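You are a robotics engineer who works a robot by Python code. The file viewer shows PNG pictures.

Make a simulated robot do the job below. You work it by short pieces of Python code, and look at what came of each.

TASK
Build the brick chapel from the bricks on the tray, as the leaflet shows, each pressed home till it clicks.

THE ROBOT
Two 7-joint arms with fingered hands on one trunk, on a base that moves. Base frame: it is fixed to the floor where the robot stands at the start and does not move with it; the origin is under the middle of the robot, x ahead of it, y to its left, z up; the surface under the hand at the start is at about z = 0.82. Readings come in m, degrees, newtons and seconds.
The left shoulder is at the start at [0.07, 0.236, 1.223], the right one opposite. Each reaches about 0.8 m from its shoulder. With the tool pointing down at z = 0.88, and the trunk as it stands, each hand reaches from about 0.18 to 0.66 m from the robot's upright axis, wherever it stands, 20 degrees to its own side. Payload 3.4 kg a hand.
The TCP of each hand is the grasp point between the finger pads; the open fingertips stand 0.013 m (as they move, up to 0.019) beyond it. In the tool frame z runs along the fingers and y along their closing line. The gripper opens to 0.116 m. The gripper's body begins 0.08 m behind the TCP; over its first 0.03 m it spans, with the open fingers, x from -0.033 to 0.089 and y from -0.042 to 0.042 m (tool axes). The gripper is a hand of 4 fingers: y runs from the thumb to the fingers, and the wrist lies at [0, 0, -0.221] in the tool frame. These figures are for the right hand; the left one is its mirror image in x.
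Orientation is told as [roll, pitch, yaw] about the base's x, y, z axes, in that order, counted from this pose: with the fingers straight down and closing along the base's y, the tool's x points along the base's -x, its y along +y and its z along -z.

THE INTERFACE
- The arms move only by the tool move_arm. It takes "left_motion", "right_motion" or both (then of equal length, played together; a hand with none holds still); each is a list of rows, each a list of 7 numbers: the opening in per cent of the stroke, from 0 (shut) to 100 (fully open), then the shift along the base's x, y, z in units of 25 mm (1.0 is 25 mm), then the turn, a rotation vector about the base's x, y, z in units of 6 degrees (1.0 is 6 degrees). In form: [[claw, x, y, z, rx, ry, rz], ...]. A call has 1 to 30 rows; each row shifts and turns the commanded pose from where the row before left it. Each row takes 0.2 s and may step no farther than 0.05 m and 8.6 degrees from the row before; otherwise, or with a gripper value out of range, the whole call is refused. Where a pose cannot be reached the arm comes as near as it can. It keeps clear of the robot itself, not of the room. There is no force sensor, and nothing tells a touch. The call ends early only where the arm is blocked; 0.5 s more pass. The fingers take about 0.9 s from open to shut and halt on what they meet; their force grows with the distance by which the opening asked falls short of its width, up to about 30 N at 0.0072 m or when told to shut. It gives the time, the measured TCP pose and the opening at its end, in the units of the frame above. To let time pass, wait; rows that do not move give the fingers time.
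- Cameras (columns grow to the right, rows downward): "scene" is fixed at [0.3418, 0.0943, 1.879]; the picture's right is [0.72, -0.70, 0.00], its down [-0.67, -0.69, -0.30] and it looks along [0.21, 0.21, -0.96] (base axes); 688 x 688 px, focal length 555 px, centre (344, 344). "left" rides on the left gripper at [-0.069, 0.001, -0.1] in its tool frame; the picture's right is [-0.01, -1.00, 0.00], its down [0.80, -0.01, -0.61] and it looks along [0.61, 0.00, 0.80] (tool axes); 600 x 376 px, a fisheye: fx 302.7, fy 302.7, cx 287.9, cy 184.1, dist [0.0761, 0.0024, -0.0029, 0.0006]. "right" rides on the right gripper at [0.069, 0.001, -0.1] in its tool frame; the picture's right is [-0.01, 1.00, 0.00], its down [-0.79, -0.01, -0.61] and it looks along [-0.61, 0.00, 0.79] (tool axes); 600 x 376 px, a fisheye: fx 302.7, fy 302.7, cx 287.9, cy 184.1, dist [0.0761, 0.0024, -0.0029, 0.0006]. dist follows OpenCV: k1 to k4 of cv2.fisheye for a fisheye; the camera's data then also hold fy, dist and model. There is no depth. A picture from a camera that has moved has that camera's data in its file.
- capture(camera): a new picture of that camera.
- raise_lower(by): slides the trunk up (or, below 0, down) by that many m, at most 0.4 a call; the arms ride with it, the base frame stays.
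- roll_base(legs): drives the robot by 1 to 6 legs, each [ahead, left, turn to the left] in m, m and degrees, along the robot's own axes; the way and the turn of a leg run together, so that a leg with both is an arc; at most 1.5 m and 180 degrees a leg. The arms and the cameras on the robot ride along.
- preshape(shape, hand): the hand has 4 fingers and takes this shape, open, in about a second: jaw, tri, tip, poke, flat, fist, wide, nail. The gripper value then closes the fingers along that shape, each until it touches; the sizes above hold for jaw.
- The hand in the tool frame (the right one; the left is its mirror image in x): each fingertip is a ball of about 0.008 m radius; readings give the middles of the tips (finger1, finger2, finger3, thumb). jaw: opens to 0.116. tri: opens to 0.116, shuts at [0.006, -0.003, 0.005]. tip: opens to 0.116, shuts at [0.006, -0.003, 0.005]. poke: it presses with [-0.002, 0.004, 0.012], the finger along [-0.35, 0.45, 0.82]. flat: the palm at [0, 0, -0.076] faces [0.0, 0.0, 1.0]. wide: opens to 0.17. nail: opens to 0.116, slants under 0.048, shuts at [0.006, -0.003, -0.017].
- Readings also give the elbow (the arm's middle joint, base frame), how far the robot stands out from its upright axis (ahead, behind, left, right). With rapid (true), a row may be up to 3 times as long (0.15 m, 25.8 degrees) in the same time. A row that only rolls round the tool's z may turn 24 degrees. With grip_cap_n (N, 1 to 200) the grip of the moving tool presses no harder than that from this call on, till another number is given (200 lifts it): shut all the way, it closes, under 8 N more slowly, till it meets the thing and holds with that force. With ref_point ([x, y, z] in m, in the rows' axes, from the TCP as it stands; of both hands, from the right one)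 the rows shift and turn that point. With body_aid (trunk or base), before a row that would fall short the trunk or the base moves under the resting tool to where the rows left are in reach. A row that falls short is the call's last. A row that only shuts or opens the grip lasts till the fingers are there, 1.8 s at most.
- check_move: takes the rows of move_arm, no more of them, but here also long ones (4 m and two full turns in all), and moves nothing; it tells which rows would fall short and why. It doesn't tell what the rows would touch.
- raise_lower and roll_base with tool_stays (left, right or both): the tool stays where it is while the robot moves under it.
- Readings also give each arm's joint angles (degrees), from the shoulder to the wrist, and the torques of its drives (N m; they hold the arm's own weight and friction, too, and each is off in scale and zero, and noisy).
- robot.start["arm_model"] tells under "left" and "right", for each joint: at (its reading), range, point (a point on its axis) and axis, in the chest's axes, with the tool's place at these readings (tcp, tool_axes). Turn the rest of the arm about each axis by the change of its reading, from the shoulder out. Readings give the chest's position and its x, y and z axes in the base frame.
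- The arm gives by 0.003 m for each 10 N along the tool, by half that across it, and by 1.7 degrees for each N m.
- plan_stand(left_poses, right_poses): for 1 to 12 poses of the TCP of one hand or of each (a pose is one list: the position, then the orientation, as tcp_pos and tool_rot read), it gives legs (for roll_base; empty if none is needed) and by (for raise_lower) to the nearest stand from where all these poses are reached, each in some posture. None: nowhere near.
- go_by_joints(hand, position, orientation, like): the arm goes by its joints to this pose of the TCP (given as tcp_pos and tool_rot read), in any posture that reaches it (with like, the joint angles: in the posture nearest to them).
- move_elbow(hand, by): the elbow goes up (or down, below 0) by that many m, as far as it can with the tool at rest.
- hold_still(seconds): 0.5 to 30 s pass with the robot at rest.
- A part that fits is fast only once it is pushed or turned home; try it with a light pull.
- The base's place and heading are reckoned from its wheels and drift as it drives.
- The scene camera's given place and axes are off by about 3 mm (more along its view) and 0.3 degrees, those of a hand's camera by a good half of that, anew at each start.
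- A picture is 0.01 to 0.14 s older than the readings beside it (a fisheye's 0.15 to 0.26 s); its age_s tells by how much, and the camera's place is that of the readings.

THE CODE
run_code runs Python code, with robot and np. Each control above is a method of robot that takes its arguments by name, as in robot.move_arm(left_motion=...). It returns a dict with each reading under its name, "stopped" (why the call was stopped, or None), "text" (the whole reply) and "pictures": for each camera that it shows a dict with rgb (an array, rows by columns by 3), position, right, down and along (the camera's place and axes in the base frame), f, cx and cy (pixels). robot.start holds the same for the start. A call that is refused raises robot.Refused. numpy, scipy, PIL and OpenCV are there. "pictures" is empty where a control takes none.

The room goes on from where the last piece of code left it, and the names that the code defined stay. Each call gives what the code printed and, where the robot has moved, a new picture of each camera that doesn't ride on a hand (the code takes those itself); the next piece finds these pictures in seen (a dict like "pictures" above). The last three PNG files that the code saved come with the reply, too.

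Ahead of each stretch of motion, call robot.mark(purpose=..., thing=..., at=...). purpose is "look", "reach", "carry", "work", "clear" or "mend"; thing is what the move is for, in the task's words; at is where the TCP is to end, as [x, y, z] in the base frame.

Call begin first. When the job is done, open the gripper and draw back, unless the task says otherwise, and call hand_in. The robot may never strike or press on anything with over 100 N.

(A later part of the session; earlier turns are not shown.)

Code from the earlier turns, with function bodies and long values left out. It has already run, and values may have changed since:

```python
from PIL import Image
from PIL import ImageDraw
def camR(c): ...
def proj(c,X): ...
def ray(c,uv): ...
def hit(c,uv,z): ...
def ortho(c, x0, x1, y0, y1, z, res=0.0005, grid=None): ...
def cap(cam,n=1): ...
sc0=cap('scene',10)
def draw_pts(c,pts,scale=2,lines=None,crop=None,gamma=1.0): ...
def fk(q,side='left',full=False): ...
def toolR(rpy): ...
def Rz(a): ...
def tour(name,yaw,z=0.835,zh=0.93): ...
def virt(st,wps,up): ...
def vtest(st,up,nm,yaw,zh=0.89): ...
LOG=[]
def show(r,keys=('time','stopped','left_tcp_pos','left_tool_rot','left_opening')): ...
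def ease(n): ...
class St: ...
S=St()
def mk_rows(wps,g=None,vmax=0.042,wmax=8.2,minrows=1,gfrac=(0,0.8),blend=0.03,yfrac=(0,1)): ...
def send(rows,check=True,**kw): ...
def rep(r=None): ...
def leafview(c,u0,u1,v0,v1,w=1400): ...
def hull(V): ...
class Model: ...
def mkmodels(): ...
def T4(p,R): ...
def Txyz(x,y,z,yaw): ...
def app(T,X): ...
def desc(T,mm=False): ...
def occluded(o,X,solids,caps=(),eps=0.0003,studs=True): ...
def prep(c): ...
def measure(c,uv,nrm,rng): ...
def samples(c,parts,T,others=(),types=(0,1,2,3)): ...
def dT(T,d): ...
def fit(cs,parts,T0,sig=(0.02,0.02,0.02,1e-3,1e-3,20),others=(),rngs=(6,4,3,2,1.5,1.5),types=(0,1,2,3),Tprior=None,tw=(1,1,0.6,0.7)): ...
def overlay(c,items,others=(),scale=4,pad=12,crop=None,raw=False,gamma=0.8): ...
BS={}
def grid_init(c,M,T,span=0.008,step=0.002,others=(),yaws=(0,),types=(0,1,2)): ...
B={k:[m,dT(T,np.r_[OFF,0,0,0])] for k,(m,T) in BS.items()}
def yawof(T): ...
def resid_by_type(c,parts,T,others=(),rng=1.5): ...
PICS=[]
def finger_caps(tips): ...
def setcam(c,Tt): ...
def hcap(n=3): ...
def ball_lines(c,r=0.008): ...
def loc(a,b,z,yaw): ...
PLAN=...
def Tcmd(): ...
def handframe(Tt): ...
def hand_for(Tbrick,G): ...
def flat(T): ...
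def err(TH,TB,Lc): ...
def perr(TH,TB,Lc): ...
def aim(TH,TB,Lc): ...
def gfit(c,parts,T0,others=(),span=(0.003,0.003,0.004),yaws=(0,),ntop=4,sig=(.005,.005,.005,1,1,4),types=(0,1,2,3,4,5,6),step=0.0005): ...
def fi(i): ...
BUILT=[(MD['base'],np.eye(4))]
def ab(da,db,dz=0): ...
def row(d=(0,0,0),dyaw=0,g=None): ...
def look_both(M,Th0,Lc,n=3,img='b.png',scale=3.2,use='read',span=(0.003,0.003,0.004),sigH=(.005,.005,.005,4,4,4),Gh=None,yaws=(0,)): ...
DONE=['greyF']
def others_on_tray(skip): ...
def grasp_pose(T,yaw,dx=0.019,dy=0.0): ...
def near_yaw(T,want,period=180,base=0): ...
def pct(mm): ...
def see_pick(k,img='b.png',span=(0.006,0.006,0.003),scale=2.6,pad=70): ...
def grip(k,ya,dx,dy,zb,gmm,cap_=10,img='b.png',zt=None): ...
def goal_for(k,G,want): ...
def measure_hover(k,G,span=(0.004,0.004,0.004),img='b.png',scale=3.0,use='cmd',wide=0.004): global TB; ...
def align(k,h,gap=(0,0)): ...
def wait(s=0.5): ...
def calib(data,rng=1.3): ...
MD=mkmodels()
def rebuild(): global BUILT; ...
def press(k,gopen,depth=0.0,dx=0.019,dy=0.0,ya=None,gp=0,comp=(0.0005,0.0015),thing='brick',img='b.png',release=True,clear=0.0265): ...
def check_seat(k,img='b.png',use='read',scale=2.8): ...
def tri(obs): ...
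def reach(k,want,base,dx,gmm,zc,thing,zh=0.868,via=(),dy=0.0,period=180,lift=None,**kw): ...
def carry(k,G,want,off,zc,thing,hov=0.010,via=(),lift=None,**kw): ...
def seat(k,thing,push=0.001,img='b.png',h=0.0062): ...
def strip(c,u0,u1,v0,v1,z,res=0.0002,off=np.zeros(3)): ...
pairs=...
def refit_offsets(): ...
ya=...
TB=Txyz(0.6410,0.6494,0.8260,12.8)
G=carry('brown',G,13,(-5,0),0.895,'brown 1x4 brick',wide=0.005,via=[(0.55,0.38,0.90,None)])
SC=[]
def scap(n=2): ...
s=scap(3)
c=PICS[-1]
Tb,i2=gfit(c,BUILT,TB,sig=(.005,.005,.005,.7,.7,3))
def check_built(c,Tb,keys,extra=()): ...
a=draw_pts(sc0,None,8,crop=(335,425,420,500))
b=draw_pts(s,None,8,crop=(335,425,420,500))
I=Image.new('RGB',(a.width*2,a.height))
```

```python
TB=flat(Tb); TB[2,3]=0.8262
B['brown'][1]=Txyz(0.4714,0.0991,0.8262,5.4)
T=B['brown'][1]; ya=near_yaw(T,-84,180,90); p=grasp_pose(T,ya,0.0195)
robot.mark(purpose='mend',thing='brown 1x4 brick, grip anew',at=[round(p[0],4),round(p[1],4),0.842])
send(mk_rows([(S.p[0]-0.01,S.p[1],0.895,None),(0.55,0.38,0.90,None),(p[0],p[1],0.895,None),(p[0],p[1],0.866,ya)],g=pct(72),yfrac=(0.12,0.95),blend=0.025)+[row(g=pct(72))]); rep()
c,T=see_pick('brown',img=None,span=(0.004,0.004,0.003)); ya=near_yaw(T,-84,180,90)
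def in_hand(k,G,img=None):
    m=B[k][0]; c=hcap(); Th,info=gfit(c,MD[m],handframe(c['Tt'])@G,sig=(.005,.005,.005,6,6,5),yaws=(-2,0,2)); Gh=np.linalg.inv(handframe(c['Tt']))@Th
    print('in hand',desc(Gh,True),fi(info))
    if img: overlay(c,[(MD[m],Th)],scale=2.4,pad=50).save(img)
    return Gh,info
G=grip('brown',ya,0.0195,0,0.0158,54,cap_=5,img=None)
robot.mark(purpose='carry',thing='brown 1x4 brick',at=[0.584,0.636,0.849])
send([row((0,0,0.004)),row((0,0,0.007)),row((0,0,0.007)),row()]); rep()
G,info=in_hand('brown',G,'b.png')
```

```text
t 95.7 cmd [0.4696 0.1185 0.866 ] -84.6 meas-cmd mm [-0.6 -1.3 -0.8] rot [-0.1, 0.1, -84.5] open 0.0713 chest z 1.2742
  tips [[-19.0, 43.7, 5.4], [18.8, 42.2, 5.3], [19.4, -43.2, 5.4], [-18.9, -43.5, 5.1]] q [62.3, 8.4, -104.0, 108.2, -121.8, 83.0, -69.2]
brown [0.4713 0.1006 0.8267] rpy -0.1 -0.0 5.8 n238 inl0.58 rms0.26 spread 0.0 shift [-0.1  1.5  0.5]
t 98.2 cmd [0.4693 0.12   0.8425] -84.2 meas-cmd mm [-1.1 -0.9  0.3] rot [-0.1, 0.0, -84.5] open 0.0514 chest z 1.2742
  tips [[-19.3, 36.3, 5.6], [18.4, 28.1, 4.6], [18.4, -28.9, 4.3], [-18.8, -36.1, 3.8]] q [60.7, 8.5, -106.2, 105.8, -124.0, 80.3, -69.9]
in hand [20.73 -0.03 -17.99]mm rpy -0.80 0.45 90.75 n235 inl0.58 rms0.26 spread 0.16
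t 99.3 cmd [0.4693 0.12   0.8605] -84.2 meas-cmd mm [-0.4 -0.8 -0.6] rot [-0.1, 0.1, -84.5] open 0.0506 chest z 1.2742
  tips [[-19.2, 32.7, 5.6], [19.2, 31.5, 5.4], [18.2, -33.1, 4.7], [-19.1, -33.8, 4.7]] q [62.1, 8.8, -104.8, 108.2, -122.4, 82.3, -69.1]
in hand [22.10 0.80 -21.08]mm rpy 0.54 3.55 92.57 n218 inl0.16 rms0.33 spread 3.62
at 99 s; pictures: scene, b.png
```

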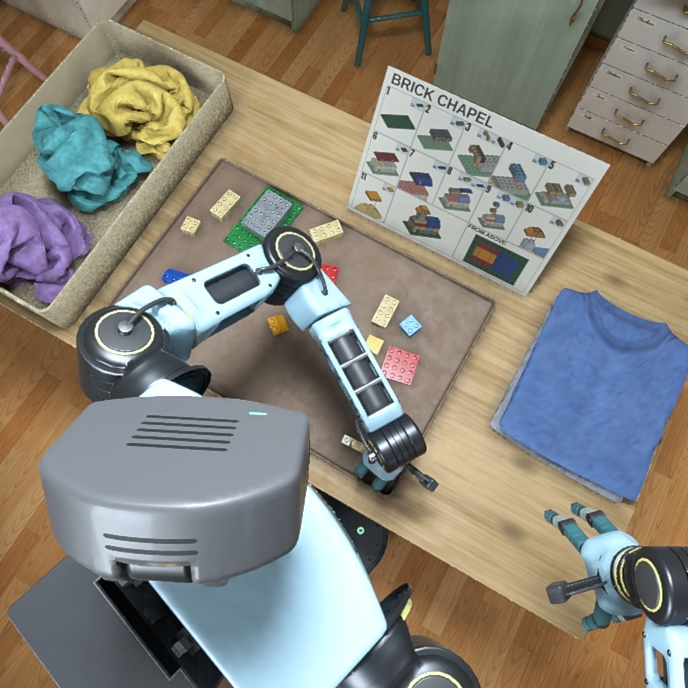

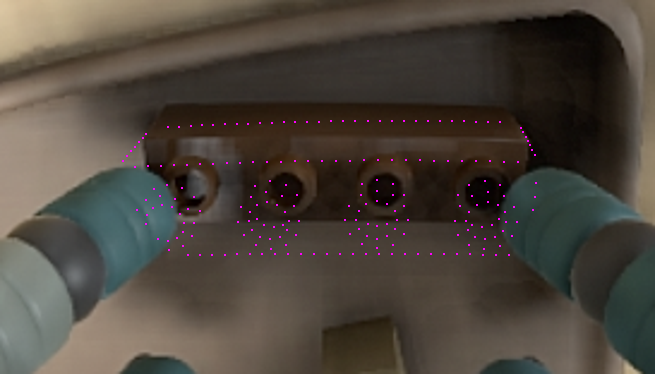

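```python
c=PICS[-1]; T1,info=gfit(c,MD['b14'],B['brown'][1],sig=(.005,.005,.005,3,3,5),yaws=(-2,0,2),span=(0.004,0.004,0.004)); print(desc(T1),fi(info),desc(B['brown'][1]))
cg=PICS[-2]
ims=[draw_pts(x,None,4.5,lines=ball_lines(x),crop=(140,50,440,200),gamma=0.55) for x in (cg,c)]
I=Image.new('RGB',(ims[0].width,ims[0].height*2)); I.paste(ims[0],(0,0)); I.paste(ims[1],(0,ims[0].height)); I.save('a.png')
for l in LOG[-3:]: print(l[3]['left_joint torques'])
```

```text
[0.4720 0.0981 0.8273] rpy 0.0 -0.0 6.2 n212 inl0.67 rms0.24 spread 0.0 [0.4713 0.1006 0.8267] rpy -0.1 -0.0 5.8
[9.07, -1.85, 5.24, 3.48, -0.14, -0.11, 0.02]
[8.0, -1.73, 4.51, 2.51, -0.15, -0.07, 0.03]
[8.87, -2.81, 5.5, 2.85, -0.03, 0.04, 0.05]
at 99 s; pictures: a.png
```

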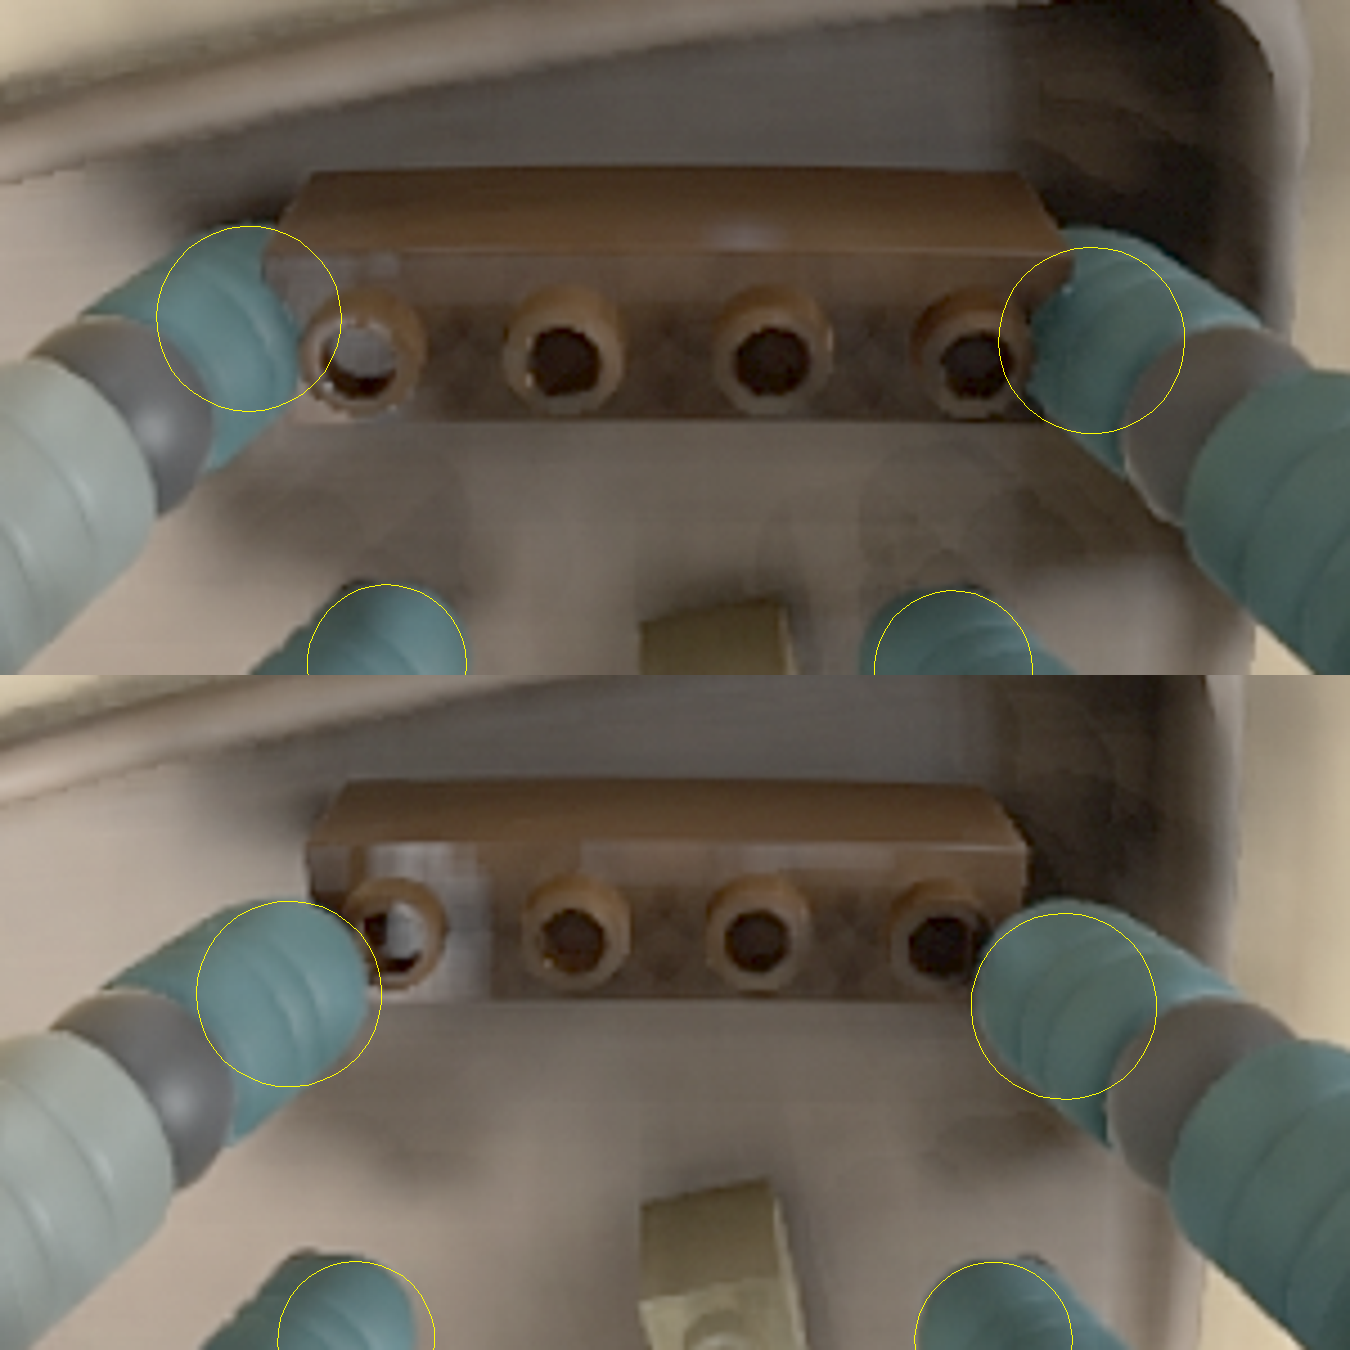

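```python
B['brown'][1]=Txyz(T1[0,3],T1[1,3],0.8268,yawof(T1))
def grip(k,ya,dx,dy,zb,gmm,cap_=10,img='b.png',zt=None,pre=()):
    m,T=B[k]; p=grasp_pose(T,ya,dx,dy); z=(T[2,3] if zt is None else zt)+zb
    rows=list(pre)+mk_rows([(p[0],p[1],z+0.012,None),(p[0],p[1],z,ya)],minrows=3,blend=0.01)+[row(),row(),row(g=pct(gmm))]
    send(rows,grip_cap_n=cap_); rep()
    c=hcap(); Th,info=gfit(c,MD[m],T,sig=(.005,.005,.005,5,5,5),yaws=(-2,0,2)); Gh=np.linalg.inv(handframe(c['Tt']))@Th
    print('in hand',desc(Gh,True),fi(info))
    if img: overlay(c,[(MD[m],Th)],scale=2.6,pad=50).save(img)
    return Gh
robot.mark(purpose='mend',thing='brown 1x4 brick, grip anew',at=[0.470,0.1175,0.8425])
ya=near_yaw(B['brown'][1],-84,180,90)
S.g=pct(72)
G=grip('brown',ya,0.0192,0,0.0155,59.5,cap_=2,img=None,pre=[row(g=pct(72))])
wait(0.5); rep(); G,info=in_hand('brown',G)
wait(0.5); rep(); G,info=in_hand('brown',G)
draw_pts(PICS[-1],None,4,lines=ball_lines(PICS[-1]),crop=(140,50,440,200),gamma=0.55).save('a.png')
```

```text
t 102.3 cmd [0.4699 0.1172 0.8423] -83.8 meas-cmd mm [-0.6 -0.2  0.2] rot [-0.2, 0.2, -84.2] open 0.0576 chest z 1.2742
  tips [[-18.7, 37.6, 5.2], [19.7, 34.3, 5.5], [19.5, -35.5, 5.2], [-19.1, -38.2, 4.8]] q [60.7, 7.8, -106.2, 105.0, -123.7, 80.2, -69.6]
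in hand [18.00 0.21 -16.64]mm rpy -0.29 -0.61 89.47 n239 inl0.56 rms0.29 spread 0.03
t 102.8 cmd [0.4699 0.1172 0.8423] -83.8 meas-cmd mm [-0.5 -0.1 -0.1] rot [-0.2, 0.2, -84.2] open 0.0587 chest z 1.2742
  tips [[-18.7, 37.6, 5.2], [19.1, 35.9, 4.9], [19.8, -36.3, 4.7], [-19.1, -38.2, 4.8]] q [60.6, 7.8, -106.2, 105.0, -123.7, 80.2, -69.6]
in hand [18.14 0.18 -16.23]mm rpy -0.32 -0.73 89.55 n239 inl0.55 rms0.26 spread 0.01
t 103.3 cmd [0.4699 0.1172 0.8423] -83.8 meas-cmd mm [-0.6 -0.1 -0.1] rot [-0.2, 0.2, -84.2] open 0.0587 chest z 1.2742
  tips [[-18.7, 37.6, 5.2], [19.1, 35.9, 4.9], [19.8, -36.3, 4.7], [-19.1, -38.2, 4.8]] q [60.6, 7.8, -106.2, 104.9, -123.7, 80.2, -69.6]
in hand [18.23 0.10 -16.00]mm rpy -0.23 -0.63 89.56 n239 inl0.57 rms0.26 spread 0.0
at 103 s; pictures: scene, a.png
```

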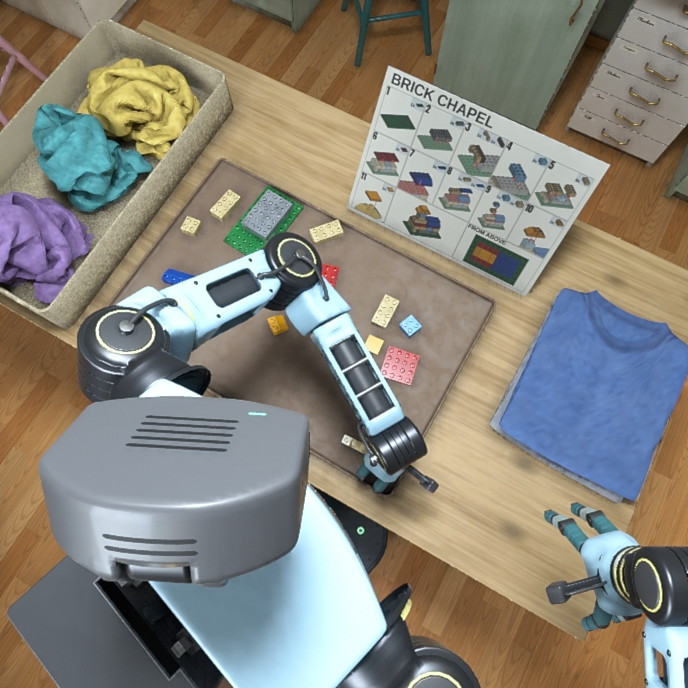

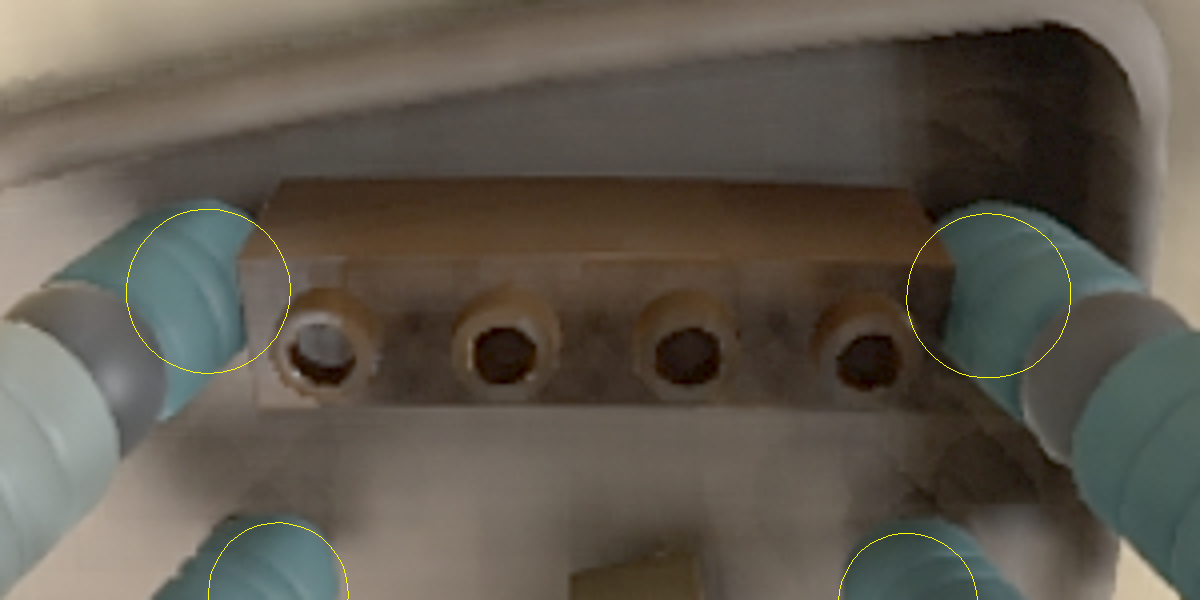

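```python
robot.mark(purpose='carry',thing='brown 1x4 brick',at=[0.584,0.636,0.849])
send([row((0,0,0.002)),row((0,0,0.004)),row((0,0,0.005)),row()]); rep()
G2,info=in_hand('brown',G,'b.png')
```

```text
t 104.4 cmd [0.4699 0.1172 0.8533] -83.8 meas-cmd mm [ 0.1  1.  -0.3] rot [-0.2, 0.2, -84.2] open 0.0575 chest z 1.2742
  tips [[-18.9, 37.1, 5.0], [19.1, 35.9, 4.9], [19.8, -36.3, 4.7], [-19.0, -37.1, 5.2]] q [61.6, 8.2, -105.3, 106.7, -122.7, 81.4, -69.1]
in hand [19.03 0.27 -19.51]mm rpy 0.52 -1.95 89.71 n235 inl0.18 rms0.28 spread 6.67
at 104 s; pictures: scene, b.png
```

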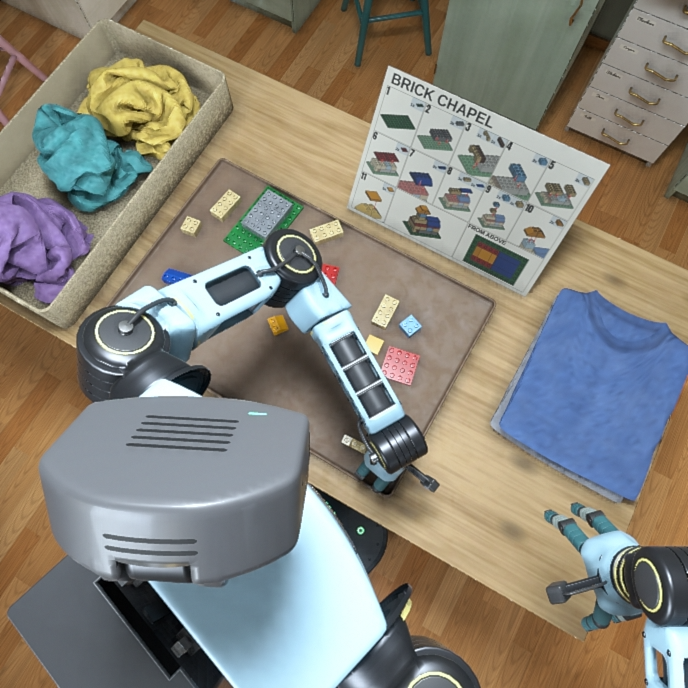

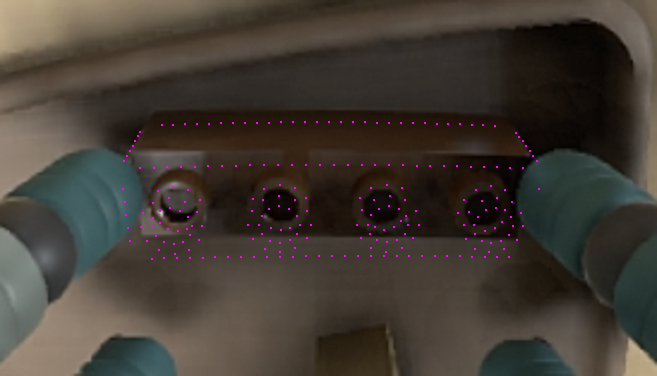

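```python
c=PICS[-1]; T1,info=gfit(c,MD['b14'],B['brown'][1],sig=(.005,.005,.005,8,8,5),yaws=(-2,0,2),span=(0.004,0.004,0.007)); print(desc(T1),fi(info)); print('in hand',desc(np.linalg.inv(handframe(c['Tt']))@T1,True))
# brick pose relative to the (unmoved) arch and rim in each picture taken here
for c in PICS:
    if abs(c['cmd'][1,3]-0.119)<0.006:
        Tb_,i1=gfit(c,MD['b14'],B['brown'][1],sig=(.005,.005,.005,3,3,5),yaws=(-1,0,1),span=(0.004,0.004,0.004))
        Ta_,i2=gfit(c,MD['arch'],B['arch'][1],sig=(.005,.005,.005,.3,.3,5),yaws=(-2,0,2),span=(0.005,0.005,0.003))
        print(c['cmd'][2,3].round(4),desc(Tb_),round(i1['inl'],2),'| arch',desc(Ta_),round(i2['inl'],2))
draw_pts(PICS[-1],None,2.2,gamma=0.55).save('a.png')
```

```text
[0.4721 0.0982 0.8270] rpy -0.3 -0.4 6.0 n230 inl0.61 rms0.27 spread 0.0
in hand [19.08 0.14 -26.31]mm rpy -0.29 -0.41 89.80
0.868 [0.4711 0.0987 0.8262] rpy -0.4 -0.1 5.7 0.63 | arch [0.4523 0.1695 0.8261] rpy -0.0 -0.0 -70.4 0.68
0.8431 [0.4709 0.0992 0.8264] rpy 0.3 -0.0 6.1 0.57 | arch [0.4514 0.1690 0.8270] rpy 0.0 -0.0 -70.0 0.61
0.866 [0.4713 0.1005 0.8265] rpy -0.6 -0.0 5.8 0.59 | arch [0.4521 0.1707 0.8268] rpy 0.0 -0.1 -70.1 0.68
0.8425 [0.4714 0.0993 0.8245] rpy -0.8 0.4 6.6 0.58 | arch [0.4520 0.1691 0.8256] rpy -0.0 -0.1 -69.8 0.64
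0.8605 [0.4720 0.0981 0.8273] rpy 0.0 -0.0 6.2 0.67 | arch [0.4521 0.1680 0.8274] rpy 0.0 -0.0 -69.8 0.63
0.8423 [0.4720 0.0993 0.8257] rpy -0.3 -0.6 5.6 0.54 | arch [0.4520 0.1695 0.8256] rpy -0.0 -0.0 -69.9 0.6
0.8423 [0.4720 0.0992 0.8261] rpy -0.3 -0.7 5.7 0.54 | arch [0.4520 0.1693 0.8259] rpy -0.0 -0.0 -69.9 0.6
0.8423 [0.4720 0.0991 0.8263] rpy -0.2 -0.6 5.7 0.57 | arch [0.4520 0.1690 0.8262] rpy 0.0 -0.1 -70.0 0.58
0.8533 [0.4721 0.0982 0.8270] rpy -0.3 -0.4 6.0 0.61 | arch [0.4518 0.1685 0.8263] rpy 0.1 -0.1 -69.9 0.63
at 104 s; pictures: a.png
```

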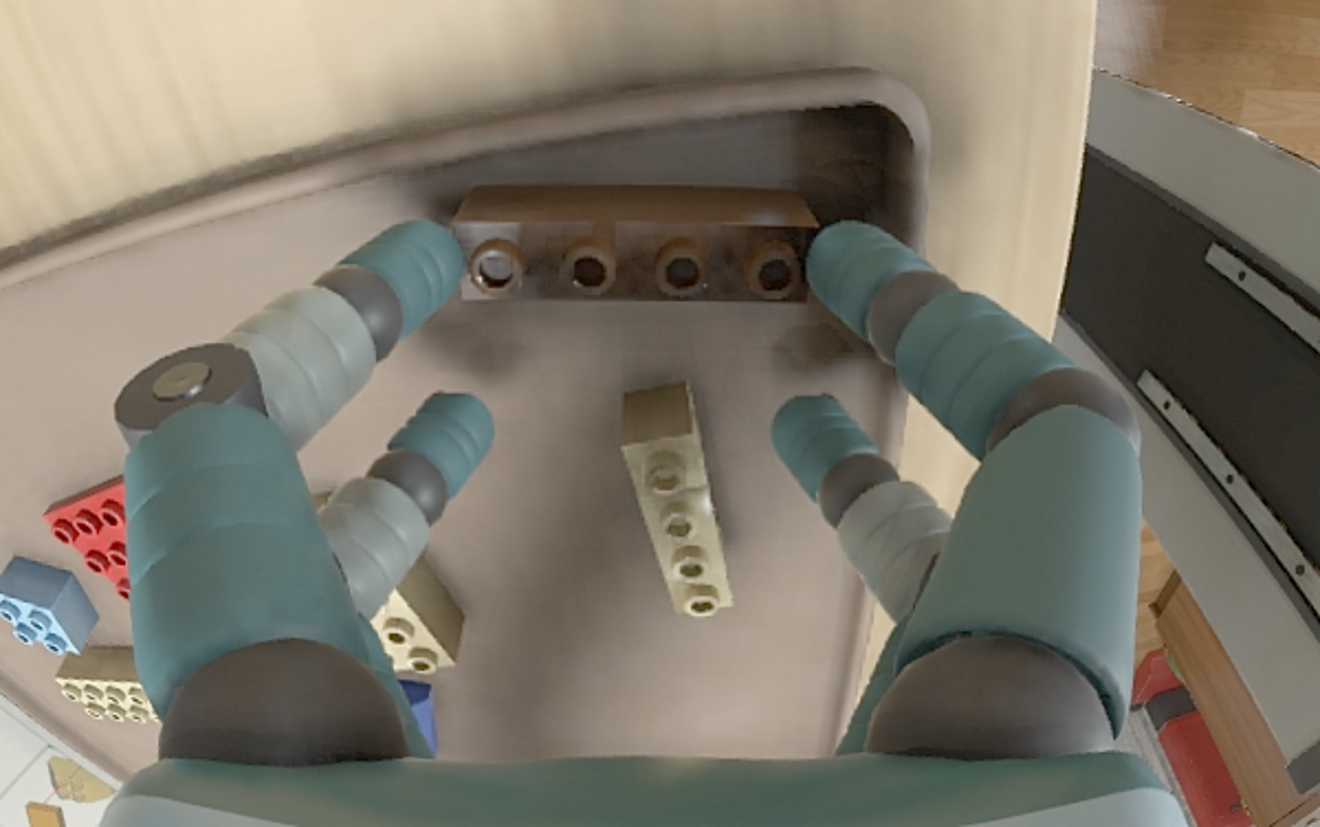

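```python
B['brown'][1]=Txyz(0.4720,0.0988,0.8264,5.9)
robot.mark(purpose='mend',thing='brown 1x4 brick, draw it out of the corner',at=[0.477,0.126,0.841])
ya=near_yaw(B['brown'][1],-84,180,90)
send([row(g=pct(72))])
p=grasp_pose(B['brown'][1],ya,0.0192)
send(mk_rows([(p[0],p[1],0.8264+0.0145,ya)],minrows=2)+[row(),row(),row(g=pct(55))],grip_cap_n=5); rep()
def fit_brown(G):
    c=hcap(); T0=handframe(c['Tt'])@G
    T1,i1=gfit(c,MD['b14'],T0,sig=(.01,.01,.01,8,8,8),yaws=(-4,-2,0,2,4),span=(0.009,0.009,0.006),step=0.0006)
    Gh=np.linalg.inv(handframe(c['Tt']))@T1; print('brown',desc(T1),fi(i1),'| in hand',desc(Gh,True)); return Gh
G=fit_brown(Txyz(0.0192,0,-0.0145,90))
send([row((0.003,0.004,0))]*2+[row()]); rep()
G1=fit_brown(G)
draw_pts(PICS[-1],None,3,lines=ball_lines(PICS[-1]),crop=(120,20,460,230),gamma=0.55).save('a.png')
```

```text
t 107.4 cmd [0.47   0.1179 0.8409] -84.1 meas-cmd mm [-1.5  0.9 -0.3] rot [-0.2, 0.1, -84.2] open 0.0529 chest z 1.2743
  tips [[-19.3, 36.1, 3.8], [18.9, 30.5, 4.4], [17.6, -30.8, 4.4], [-18.8, -36.5, 4.0]] q [60.7, 8.0, -106.4, 105.1, -123.8, 80.0, -69.6]
brown [0.4721 0.0992 0.8257] rpy -0.4 -0.3 5.7 n239 inl0.54 rms0.29 spread 0.23 | in hand [18.77 0.19 -15.21]mm rpy -0.39 -0.31 89.81
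t 108.6 cmd [0.476  0.1259 0.8409] -84.1 meas-cmd mm [-0.6  0.7  0.8] rot [-0.2, 0.2, -84.2] open 0.0543 chest z 1.2742
  tips [[-19.2, 36.1, 4.6], [19.0, 32.9, 3.8], [17.9, -33.1, 4.1], [-18.5, -35.9, 5.3]] q [61.3, 9.6, -106.3, 105.5, -123.4, 79.4, -70.8]
brown [0.4781 0.1031 0.8259] rpy -0.3 -0.6 5.6 n239 inl0.61 rms0.28 spread 0.0 | in hand [22.90 -0.29 -15.04]mm rpy -0.26 -0.62 89.66
at 109 s; pictures: scene, a.png
```

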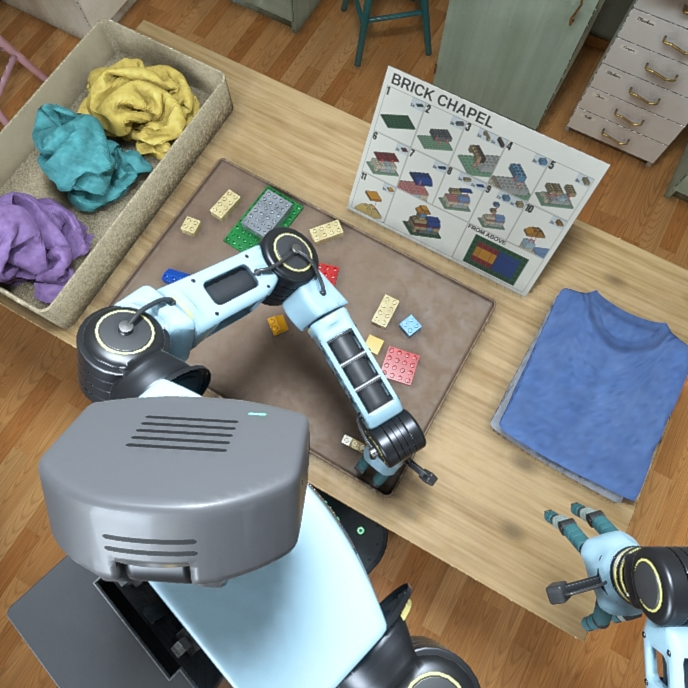

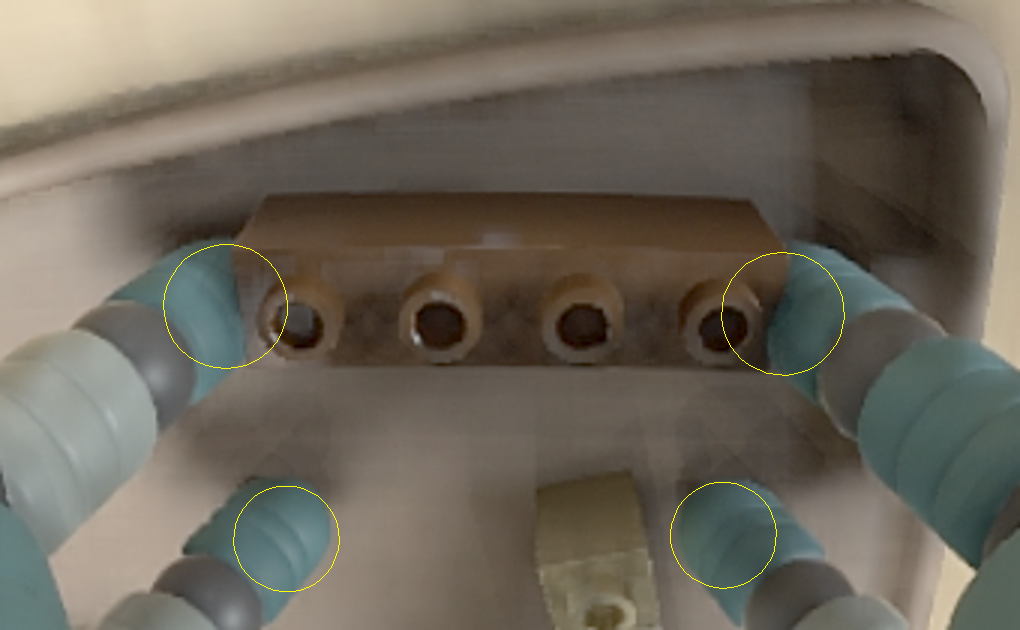

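```python
send([row((0,0,0.003)),row((0,0,0.003)),row()]); rep()
G2=fit_brown(G1); print(S.r['left_joint torques'])
```

```text
t 109.6 cmd [0.476  0.1259 0.8469] -84.1 meas-cmd mm [-0.3  0.6  2.4] rot [-0.2, 0.2, -84.1] open 0.0555 chest z 1.2742
  tips [[-18.6, 36.7, 5.1], [19.0, 32.9, 3.8], [17.9, -33.1, 4.1], [-18.7, -36.7, 4.8]] q [61.9, 9.9, -105.8, 106.6, -122.9, 80.2, -70.4]
brown [0.4791 0.1023 0.8261] rpy 0.1 -0.6 5.5 n236 inl0.57 rms0.26 spread 0.14 | in hand [23.81 0.66 -20.81]mm rpy 0.12 -0.57 89.64
[8.56, -1.91, 4.73, 2.64, -0.1, -0.03, 0.06]
at 110 s; pictures: scene
```

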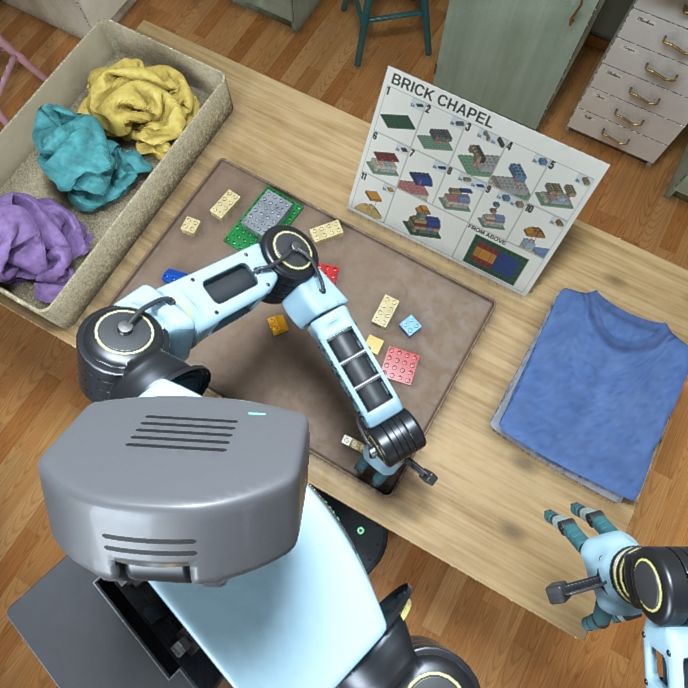

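```python
B['arch'][1]=Txyz(0.4520,0.1692,0.8262,-69.9)
for c,T0 in [(PICS[-9],None),(PICS[-8],None),(PICS[-7],None),(PICS[-4],None),(PICS[-3],None),(PICS[-2],Txyz(0.4781,0.1031,0.826,5.6)),(PICS[-1],Txyz(0.4791,0.1023,0.826,5.6))]:
    T0=B['brown'][1] if T0 is None else T0
    Tb_,i1=gfit(c,MD['b14'],T0,sig=(.005,.005,.005,5,5,5),yaws=(-1,0,1),span=(0.003,0.003,0.004))
    Ta_,i2=gfit(c,MD['arch'],B['arch'][1],sig=(.005,.005,.005,.2,.2,5),yaws=(-1,0,1),span=(0.004,0.004,0.003))
    print(c['cmd'][2,3].round(4),'dev',((c['read']-c['cmd'])[:3,3]*1000).round(1),desc(Tb_),round(i1['inl'],2),'| arch',desc(Ta_),round(i2['inl'],2),'| dz %.1f'%((Tb_[2,3]-Ta_[2,3])*1000))
# raw single frames: any shaking?
fr=[robot.capture(camera='left')['pictures']['left']['rgb'] for _ in range(2)]
ims=[draw_pts(x,None,6,crop=(150,60,260,170),gamma=0.5) for x in (PICS[-3],PICS[-1])]+[draw_pts([p for p in PICS if abs(p['cmd'][0,3]-0.3463)<0.001][0],None,6,crop=(150,60,260,170),gamma=0.5)]
I=Image.new('RGB',(660*3,660)); [I.paste(a,(660*i,0)) for i,a in enumerate(ims)]; I.resize((1500,500),Image.LANCZOS).save('a.png')
```

```text
0.8425 dev [-1.1 -0.9  0.3] [0.4714 0.0993 0.8245] rpy -0.8 0.4 6.6 0.58 | arch [0.4520 0.1690 0.8256] rpy -0.0 -0.0 -69.8 0.63 | dz -1.1
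0.8605 dev [-0.4 -0.8 -0.6] [0.4720 0.0981 0.8273] rpy 0.0 -0.0 6.2 0.67 | arch [0.4521 0.1679 0.8275] rpy 0.0 -0.0 -69.8 0.61 | dz -0.2
0.8423 dev [-0.6 -0.2  0.2] [0.4720 0.0993 0.8257] rpy -0.3 -0.6 5.6 0.56 | arch [0.4520 0.1689 0.8260] rpy -0.0 -0.0 -70.0 0.6 | dz -0.4
0.8533 dev [ 0.1  1.  -0.3] [0.4721 0.0982 0.8270] rpy -0.3 -0.4 6.0 0.61 | arch [0.4518 0.1684 0.8264] rpy 0.0 -0.0 -69.8 0.62 | dz 0.6
0.8409 dev [-1.5  0.9 -0.3] [0.4721 0.0992 0.8257] rpy -0.4 -0.3 5.7 0.54 | arch [0.4525 0.1688 0.8261] rpy -0.0 -0.0 -70.2 0.62 | dz -0.4
0.8409 dev [-0.6  0.7  0.8] [0.4781 0.1031 0.8259] rpy -0.3 -0.6 5.6 0.61 | arch [0.4516 0.1689 0.8265] rpy 0.0 -0.1 -70.1 0.7 | dz -0.6
0.8469 dev [-0.3  0.6  2.4] [0.4791 0.1023 0.8260] rpy 0.1 -0.5 5.5 0.56 | arch [0.4520 0.1681 0.8264] rpy 0.0 -0.0 -70.1 0.69 | dz -0.5
at 110 s; pictures: a.png
```

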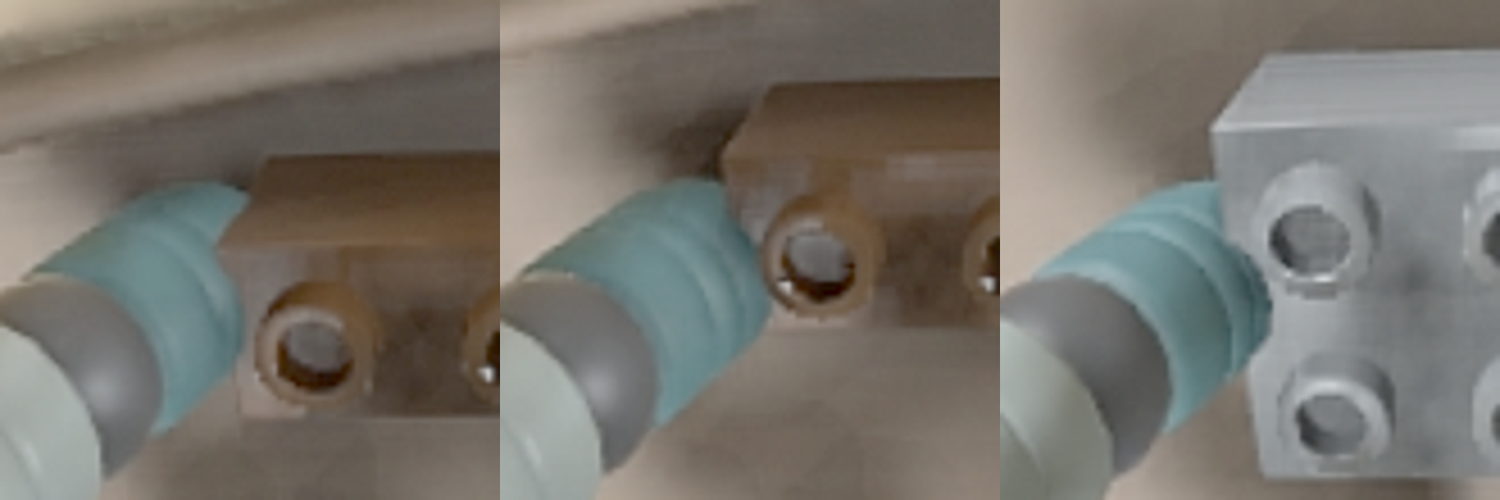

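```python
def Jz(q):
    p0_=fk(q)[0]; J=[]
    for i in range(7):
        q2=list(q); q2[i]+=0.1; J.append((fk(q2)[0]-p0_)/np.radians(0.1))
    return np.array(J)
for l in LOG:
    if abs(l[0][1]-0.12)<0.01:
        r=l[3]; print(r['time'],l[0].round(4),round(l[2],1),r['left_opening'],r['left_joint torques'],((np.array(r['left_tcp_pos'])-l[0])*1000).round(1))
print(Jz(S.r['left_joint angles']).round(3).T)
tq=[]
for i in range(3):
    tq.append(robot.check_move(left_motion=[row()]).get('left_joint torques'))
print(tq)
print(S.r['text'])
```

```text
83.5 [0.4676 0.1216 0.868 ] 61.2 0.0697 [8.05, -1.6, 5.23, 3.14, -0.17, -0.08, 0.09] [ 0.9  0.5 -1.1]
85.4 [0.4691 0.1181 0.8431] 50.9 0.0509 [8.34, -1.49, 4.57, 2.61, -0.18, -0.03, 0.04] [-0.1  0.2 -0.3]
95.7 [0.4696 0.1185 0.866 ] 62.1 0.0713 [9.07, -1.85, 5.24, 3.48, -0.14, -0.11, 0.02] [-0.6 -1.3 -0.8]
98.2 [0.4693 0.12   0.8425] 46.6 0.0514 [8.0, -1.73, 4.51, 2.51, -0.15, -0.07, 0.03] [-1.1 -0.9  0.3]
99.3 [0.4693 0.12   0.8605] 46.6 0.0506 [8.87, -2.81, 5.5, 2.85, -0.03, 0.04, 0.05] [-0.4 -0.8 -0.6]
102.3 [0.4699 0.1172 0.8423] 51.3 0.0576 [8.26, -1.54, 4.62, 2.52, -0.15, -0.03, 0.05] [-0.6 -0.2  0.2]
104.4 [0.4699 0.1172 0.8533] 51.3 0.0575 [8.56, -1.75, 5.22, 3.42, -0.02, -0.03, 0.08] [ 0.1  1.  -0.3]
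105.4 [0.4699 0.1172 0.8533] 62.1 0.0709 [8.47, -2.3, 5.39, 3.01, -0.08, -0.05, 0.11] [-0.1  1.  -0.7]
107.4 [0.47   0.1179 0.8409] 47.4 0.0529 [8.36, -1.57, 4.45, 2.33, -0.11, -0.03, 0.07] [-1.5  0.9 -0.3]
108.6 [0.476  0.1259 0.8409] 47.4 0.0543 [8.82, -2.02, 5.11, 2.64, -0.29, 0.05, 0.14] [-0.6  0.7  0.8]
109.6 [0.476  0.1259 0.8469] 47.4 0.0555 [8.56, -1.91, 4.73, 2.64, -0.1, -0.03, 0.06] [-0.3  0.6  2.4]
[[ 0.424  0.241  0.199 -0.32  -0.212  0.052 -0.   ]
 [-0.     0.37  -0.281 -0.105  0.051  0.215 -0.   ]
 [ 0.193 -0.127  0.271  0.157 -0.     0.001 -0.   ]]
[None, None, None]
time: 109.6
left_tcp_pos: [0.4757, 0.1265, 0.8493]
left_tool_rot: [-0.2, 0.2, -84.1]
left_opening: 0.0555
left_shape: tip
left_fingertips: [[-0.0186, 0.0367, 0.0051], [0.019, 0.0329, 0.0038], [0.0179, -0.0331, 0.0041], [-0.0187, -0.0367, 0.0048]]
left_joint angles: [61.9, 9.9, -105.8, 106.6, -122.9, 80.2, -70.4]
left_joint torques: [8.56, -1.91, 4.73, 2.64, -0.1, -0.03, 0.06]
left_elbow: [0.5203, 0.4226, 1.138]
right_tcp_pos: [0.5231, -0.1569, 1.1205]
right_tool_rot: [0.0, 0.1, -29.8]
right_opening: 0.1158
right_shape: jaw
right_fingertips: [[0.0181, 0.0668, 0.0051], [-0.0192, 0.0662, 0.0048], [-0.0197, -0.0661, 0.0047], [0.0191, -0.0658, 0.0052]]
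right_joint angles: [85.4, 94.1, -69.5, 138.1, 102.2, -100.3, -15.0]
right_joint torques: [3.72, 0.97, 7.45, -2.21, 0.02, 0.07, 0.0]
right_elbow: [0.2907, -0.3489, 1.2817]
left joints allow a turn about the tool's z of: [110.0, -270.0]
trunk travel left (down, up): [-0.78, 0.16]
robot x, y, heading: [0.211, 0.1687, -0.0]
stands out: [0.38, 0.263, 0.315, 0.578]
chest position: [0.2162, 0.1634, 1.2742]
chest axes: [[1.0, -0.0013, -0.0015], [0.0013, 1.0, 0.0013], [0.0015, -0.0013, 1.0]]
at 110 s; pictures: scene
```

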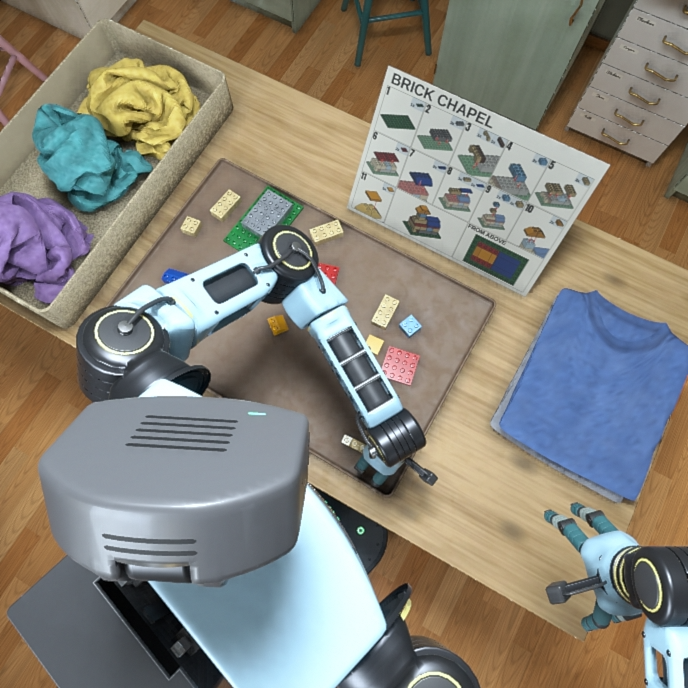

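```python
for i,l in enumerate(LOG[:26]):
    r=l[3]; print(i,r['time'],l[0].round(3),round(l[2]),r['left_opening'],r['left_joint torques'][:6],Jz(r['left_joint angles'])[:4,2].round(2))
```

```text
0 12.5 [0.775 0.46  1.07 ] 55 0.0631 [13.72, 1.2, 5.68, 2.22, -0.05, 0.06] [0.49 0.02 0.29 0.1 ]
1 15.5 [0.786 0.238 0.868] 48 0.0559 [14.18, -0.9, 3.99, 3.04, -0.09, 0.05] [ 0.5  -0.07  0.19  0.14]
2 17.7 [0.785 0.24  0.845] 20 0.0264 [13.41, -1.51, 3.5, 2.48, -0.02, -0.06] [ 0.5  -0.07  0.17  0.13]
3 23.1 [0.635 0.657 0.866] 20 0.0227 [7.9, 6.41, 5.7, 0.79, -0.06, -0.01] [0.35 0.17 0.29 0.02]
4 24.9 [0.638 0.662 0.854] 20 0.0205 [-0.58, 3.02, -0.98, 0.4, -0.19, 0.08] [0.35 0.17 0.29 0.02]
5 26.5 [0.636 0.664 0.861] 20 0.0252 [3.23, 6.75, 1.74, -0.12, -0.61, 0.56] [0.35 0.17 0.29 0.02]
6 27.6 [0.636 0.664 0.867] 42 0.0485 [8.14, 7.26, 5.76, 0.46, -0.11, 0.01] [0.35 0.17 0.29 0.02]
7 29.9 [0.638 0.662 0.854] 0 0.0187 [4.52, 5.94, 2.8, -0.1, -0.29, -0.02] [0.35 0.17 0.29 0.02]
8 30.9 [0.638 0.662 0.847] 0 0.0236 [3.94, 5.71, 2.5, -0.11, -0.47, -0.24] [0.35 0.17 0.29 0.02]
9 32.1 [0.638 0.662 0.851] 36 0.0433 [7.62, 7.55, 5.48, 0.67, -0.05, -0.1] [0.35 0.17 0.29 0.02]
10 35.0 [0.638 0.665 0.876] 0 0.0001 [7.87, 7.03, 5.89, 0.49, -0.11, -0.02] [0.35 0.17 0.3  0.02]
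11 36.2 [0.638 0.665 0.854] 0 0.0001 [-2.05, 4.3, -1.57, -1.53, -0.8, -0.08] [0.36 0.17 0.29 0.02]
12 40.7 [0.401 0.249 0.87 ] 69 0.0819 [5.06, 1.12, 2.92, 5.16, -0.15, -0.06] [ 0.12 -0.12  0.14  0.25]
13 43.4 [0.4   0.253 0.842] 51 0.0532 [6.15, 1.84, 4.33, 4.43, -0.95, 0.35] [ 0.11 -0.12  0.14  0.26]
14 47.8 [0.651 0.609 0.857] 51 0.0555 [7.91, 7.67, 5.67, 1.64, -0.18, 0.02] [0.37 0.16 0.3  0.06]
15 48.5 [0.647 0.614 0.854] 51 0.0555 [7.85, 8.02, 5.83, 1.08, -0.11, -0.04] [0.36 0.16 0.3  0.06]
16 50.1 [0.648 0.615 0.847] 51 0.0585 [5.9, 5.96, 3.87, 1.18, -0.08, -0.08] [0.36 0.16 0.3  0.06]
17 55.1 [0.647 0.617 0.877] 0 0.0001 [7.96, 7.49, 5.83, 1.33, -0.12, 0.01] [0.36 0.16 0.31 0.05]
18 56.5 [0.647 0.618 0.855] 0 0.0001 [-1.85, 5.02, -1.98, -0.1, 0.18, 0.61] [0.37 0.16 0.3  0.05]
19 57.2 [0.647 0.618 0.851] 0 0.0001 [-3.92, 2.99, -3.77, -0.82, 0.3, 0.7] [0.37 0.16 0.3  0.05]
20 60.3 [0.349 0.678 0.868] 66 0.078 [0.09, 8.82, 2.25, -0.17, -0.1, -0.01] [ 0.06  0.24  0.12 -0.01]
21 62.9 [0.346 0.681 0.843] 51 0.0503 [-0.15, 7.95, 2.04, 0.44, -0.04, -0.1] [ 0.06  0.25  0.11 -0.01]
22 66.3 [0.709 0.667 0.86 ] 51 0.0514 [10.14, 6.87, 4.69, 1.37, -0.16, -0.02] [0.42 0.17 0.25 0.05]
23 67.8 [0.703 0.664 0.851] 51 0.0581 [9.26, 6.31, 4.42, 1.55, -0.03, -0.07] [0.42 0.17 0.25 0.05]
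24 72.8 [0.701 0.664 0.877] 0 0.0 [9.91, 6.64, 5.42, 1.32, -0.12, 0.03] [0.42 0.17 0.27 0.05]
25 74.1 [0.702 0.664 0.852] 0 0.0 [-2.08, -7.73, -1.85, 4.36, 3.01, -0.6] [0.42 0.17 0.25 0.05]
at 110 s; pictures: none, as the robot has not moved
```

```python
B['brown'][1]=Txyz(0.4788,0.1027,0.8262,5.5)
c=PICS[-1]
A=ortho(c,0.42,0.54,0.05,0.13,0.8335,0.00015,0.01); A=(255*(A/255.)**0.6).astype(np.uint8)
c2=[p for p in PICS if abs(p['cmd'][2,3]-0.866)<1e-4 and abs(p['cmd'][1,3]-0.1185)<0.001][0]
A2=ortho(c2,0.42,0.54,0.05,0.13,0.8335,0.00015,0.01); A2=(255*(A2/255.)**0.6).astype(np.uint8)
I=Image.fromarray(A2); d=ImageDraw.Draw(I)
def topx(P): return [((0.13-p[1])/0.00015,(0.54-p[0])/0.00015) for p in P]
T=B['brown'][1]; d.polygon(topx(app(T,[[.0317,.0077,0],[-.0317,.0077,0],[-.0317,-.0077,0],[.0317,-.0077,0]])),outline=(0,255,255))
for x in (0.019,-0.019):
    (u,v),=topx(app(T,[[x,-0.018,0]])); r=0.008/0.00015; d.ellipse([u-r,v-r,u+r,v+r],outline=(255,0,0))
Image.fromarray(np.hstack([A,np.array(I)])).save('a.png')
```

```text
at 110 s; pictures: a.png
```

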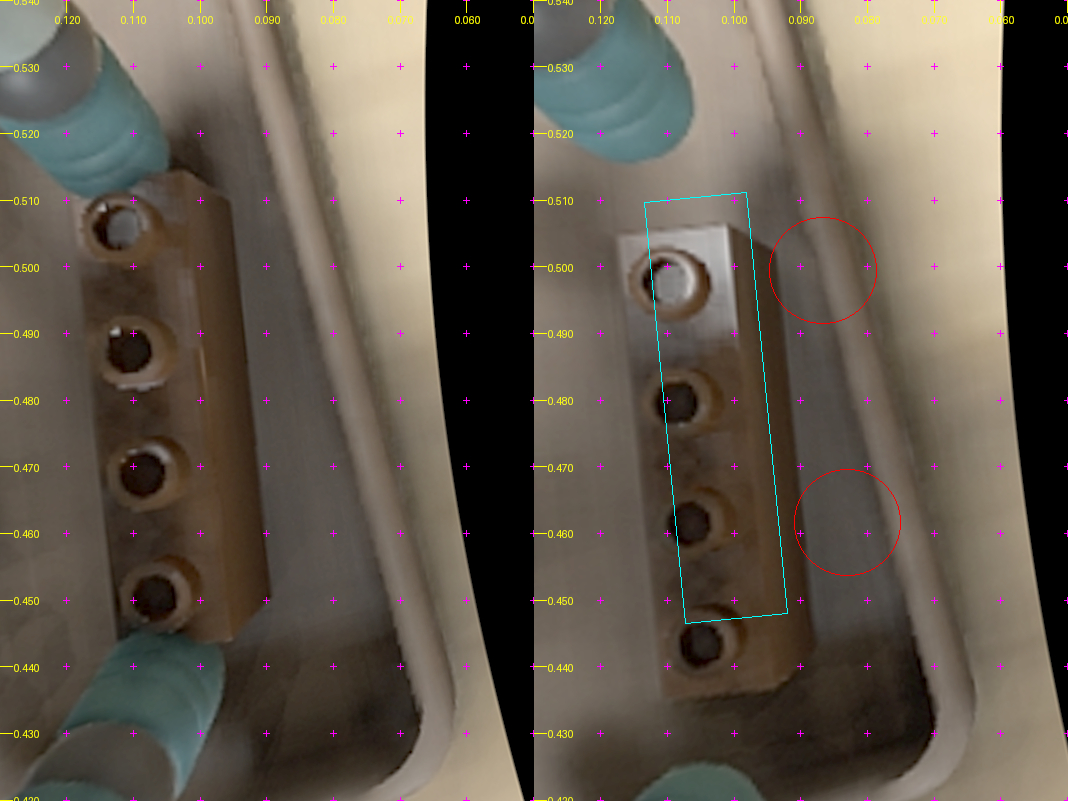

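```python
send([row(g=pct(72))])
ya=reach('arch',-70,0,0.0,30,0.872,'tan arch',zh=0.866,gfrac=(0.55,1.0),blend=0.012,img=None)
G=grip('arch',ya,0.0005,0,0.0185,10,cap_=4,img=None)
robot.mark(purpose='carry',thing='tan arch',at=[0.587,0.635,0.851])
send([row((0,0,0.003)),row((0,0,0.006)),row((0,0,0.008)),row()]); rep()
G2,info=in_hand('arch',G,'b.png')
```

```text
t 111.9 cmd [0.452  0.1692 0.866 ] -69.9 meas-cmd mm [-0.7 -0.6  0.4] rot [-0.3, 0.1, -70.3] open 0.0312 chest z 1.2742
  tips [[-18.5, 21.5, 4.5], [19.2, 22.2, 4.7], [19.0, -21.6, 4.2], [-19.0, -21.7, 3.5]] q [61.3, 19.1, -105.6, 119.8, -126.0, 83.6, -53.6]
arch [0.4523 0.1697 0.8266] rpy 0.0 -0.1 -69.9 n210 inl0.63 rms0.27 spread 0.01 shift [0.3 0.5 0.4]
t 114.2 cmd [0.4521 0.1701 0.8451] -69.9 meas-cmd mm [-0.3  0.9  2.5] rot [-0.1, 0.0, -70.5] open 0.0122 chest z 1.2732
  tips [[-19.3, 12.8, 3.5], [18.3, 12.3, 3.3], [18.7, -11.7, 3.1], [-19.5, -10.7, 4.2]] q [59.9, 19.0, -107.4, 117.3, -128.1, 81.3, -54.5]
in hand [2.25 0.07 -19.25]mm rpy -0.20 -0.52 0.67 n192 inl0.55 rms0.26 spread 0.0
t 115.3 cmd [0.4521 0.1701 0.8621] -69.9 meas-cmd mm [-0.8  0.4 -1.1] rot [-0.2, 0.1, -70.3] open 0.0104 chest z 1.2737
  tips [[-19.6, 11.9, 4.4], [19.1, 10.6, 3.9], [18.7, -10.4, 4.3], [-18.8, -11.4, 3.8]] q [61.1, 19.3, -106.1, 119.4, -126.5, 83.0, -53.8]
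in hand [0.83 0.48 -24.76]mm rpy -2.25 0.08 1.46 n164 inl0.32 rms0.27 spread 0.86
at 115 s; pictures: scene, b.png
```

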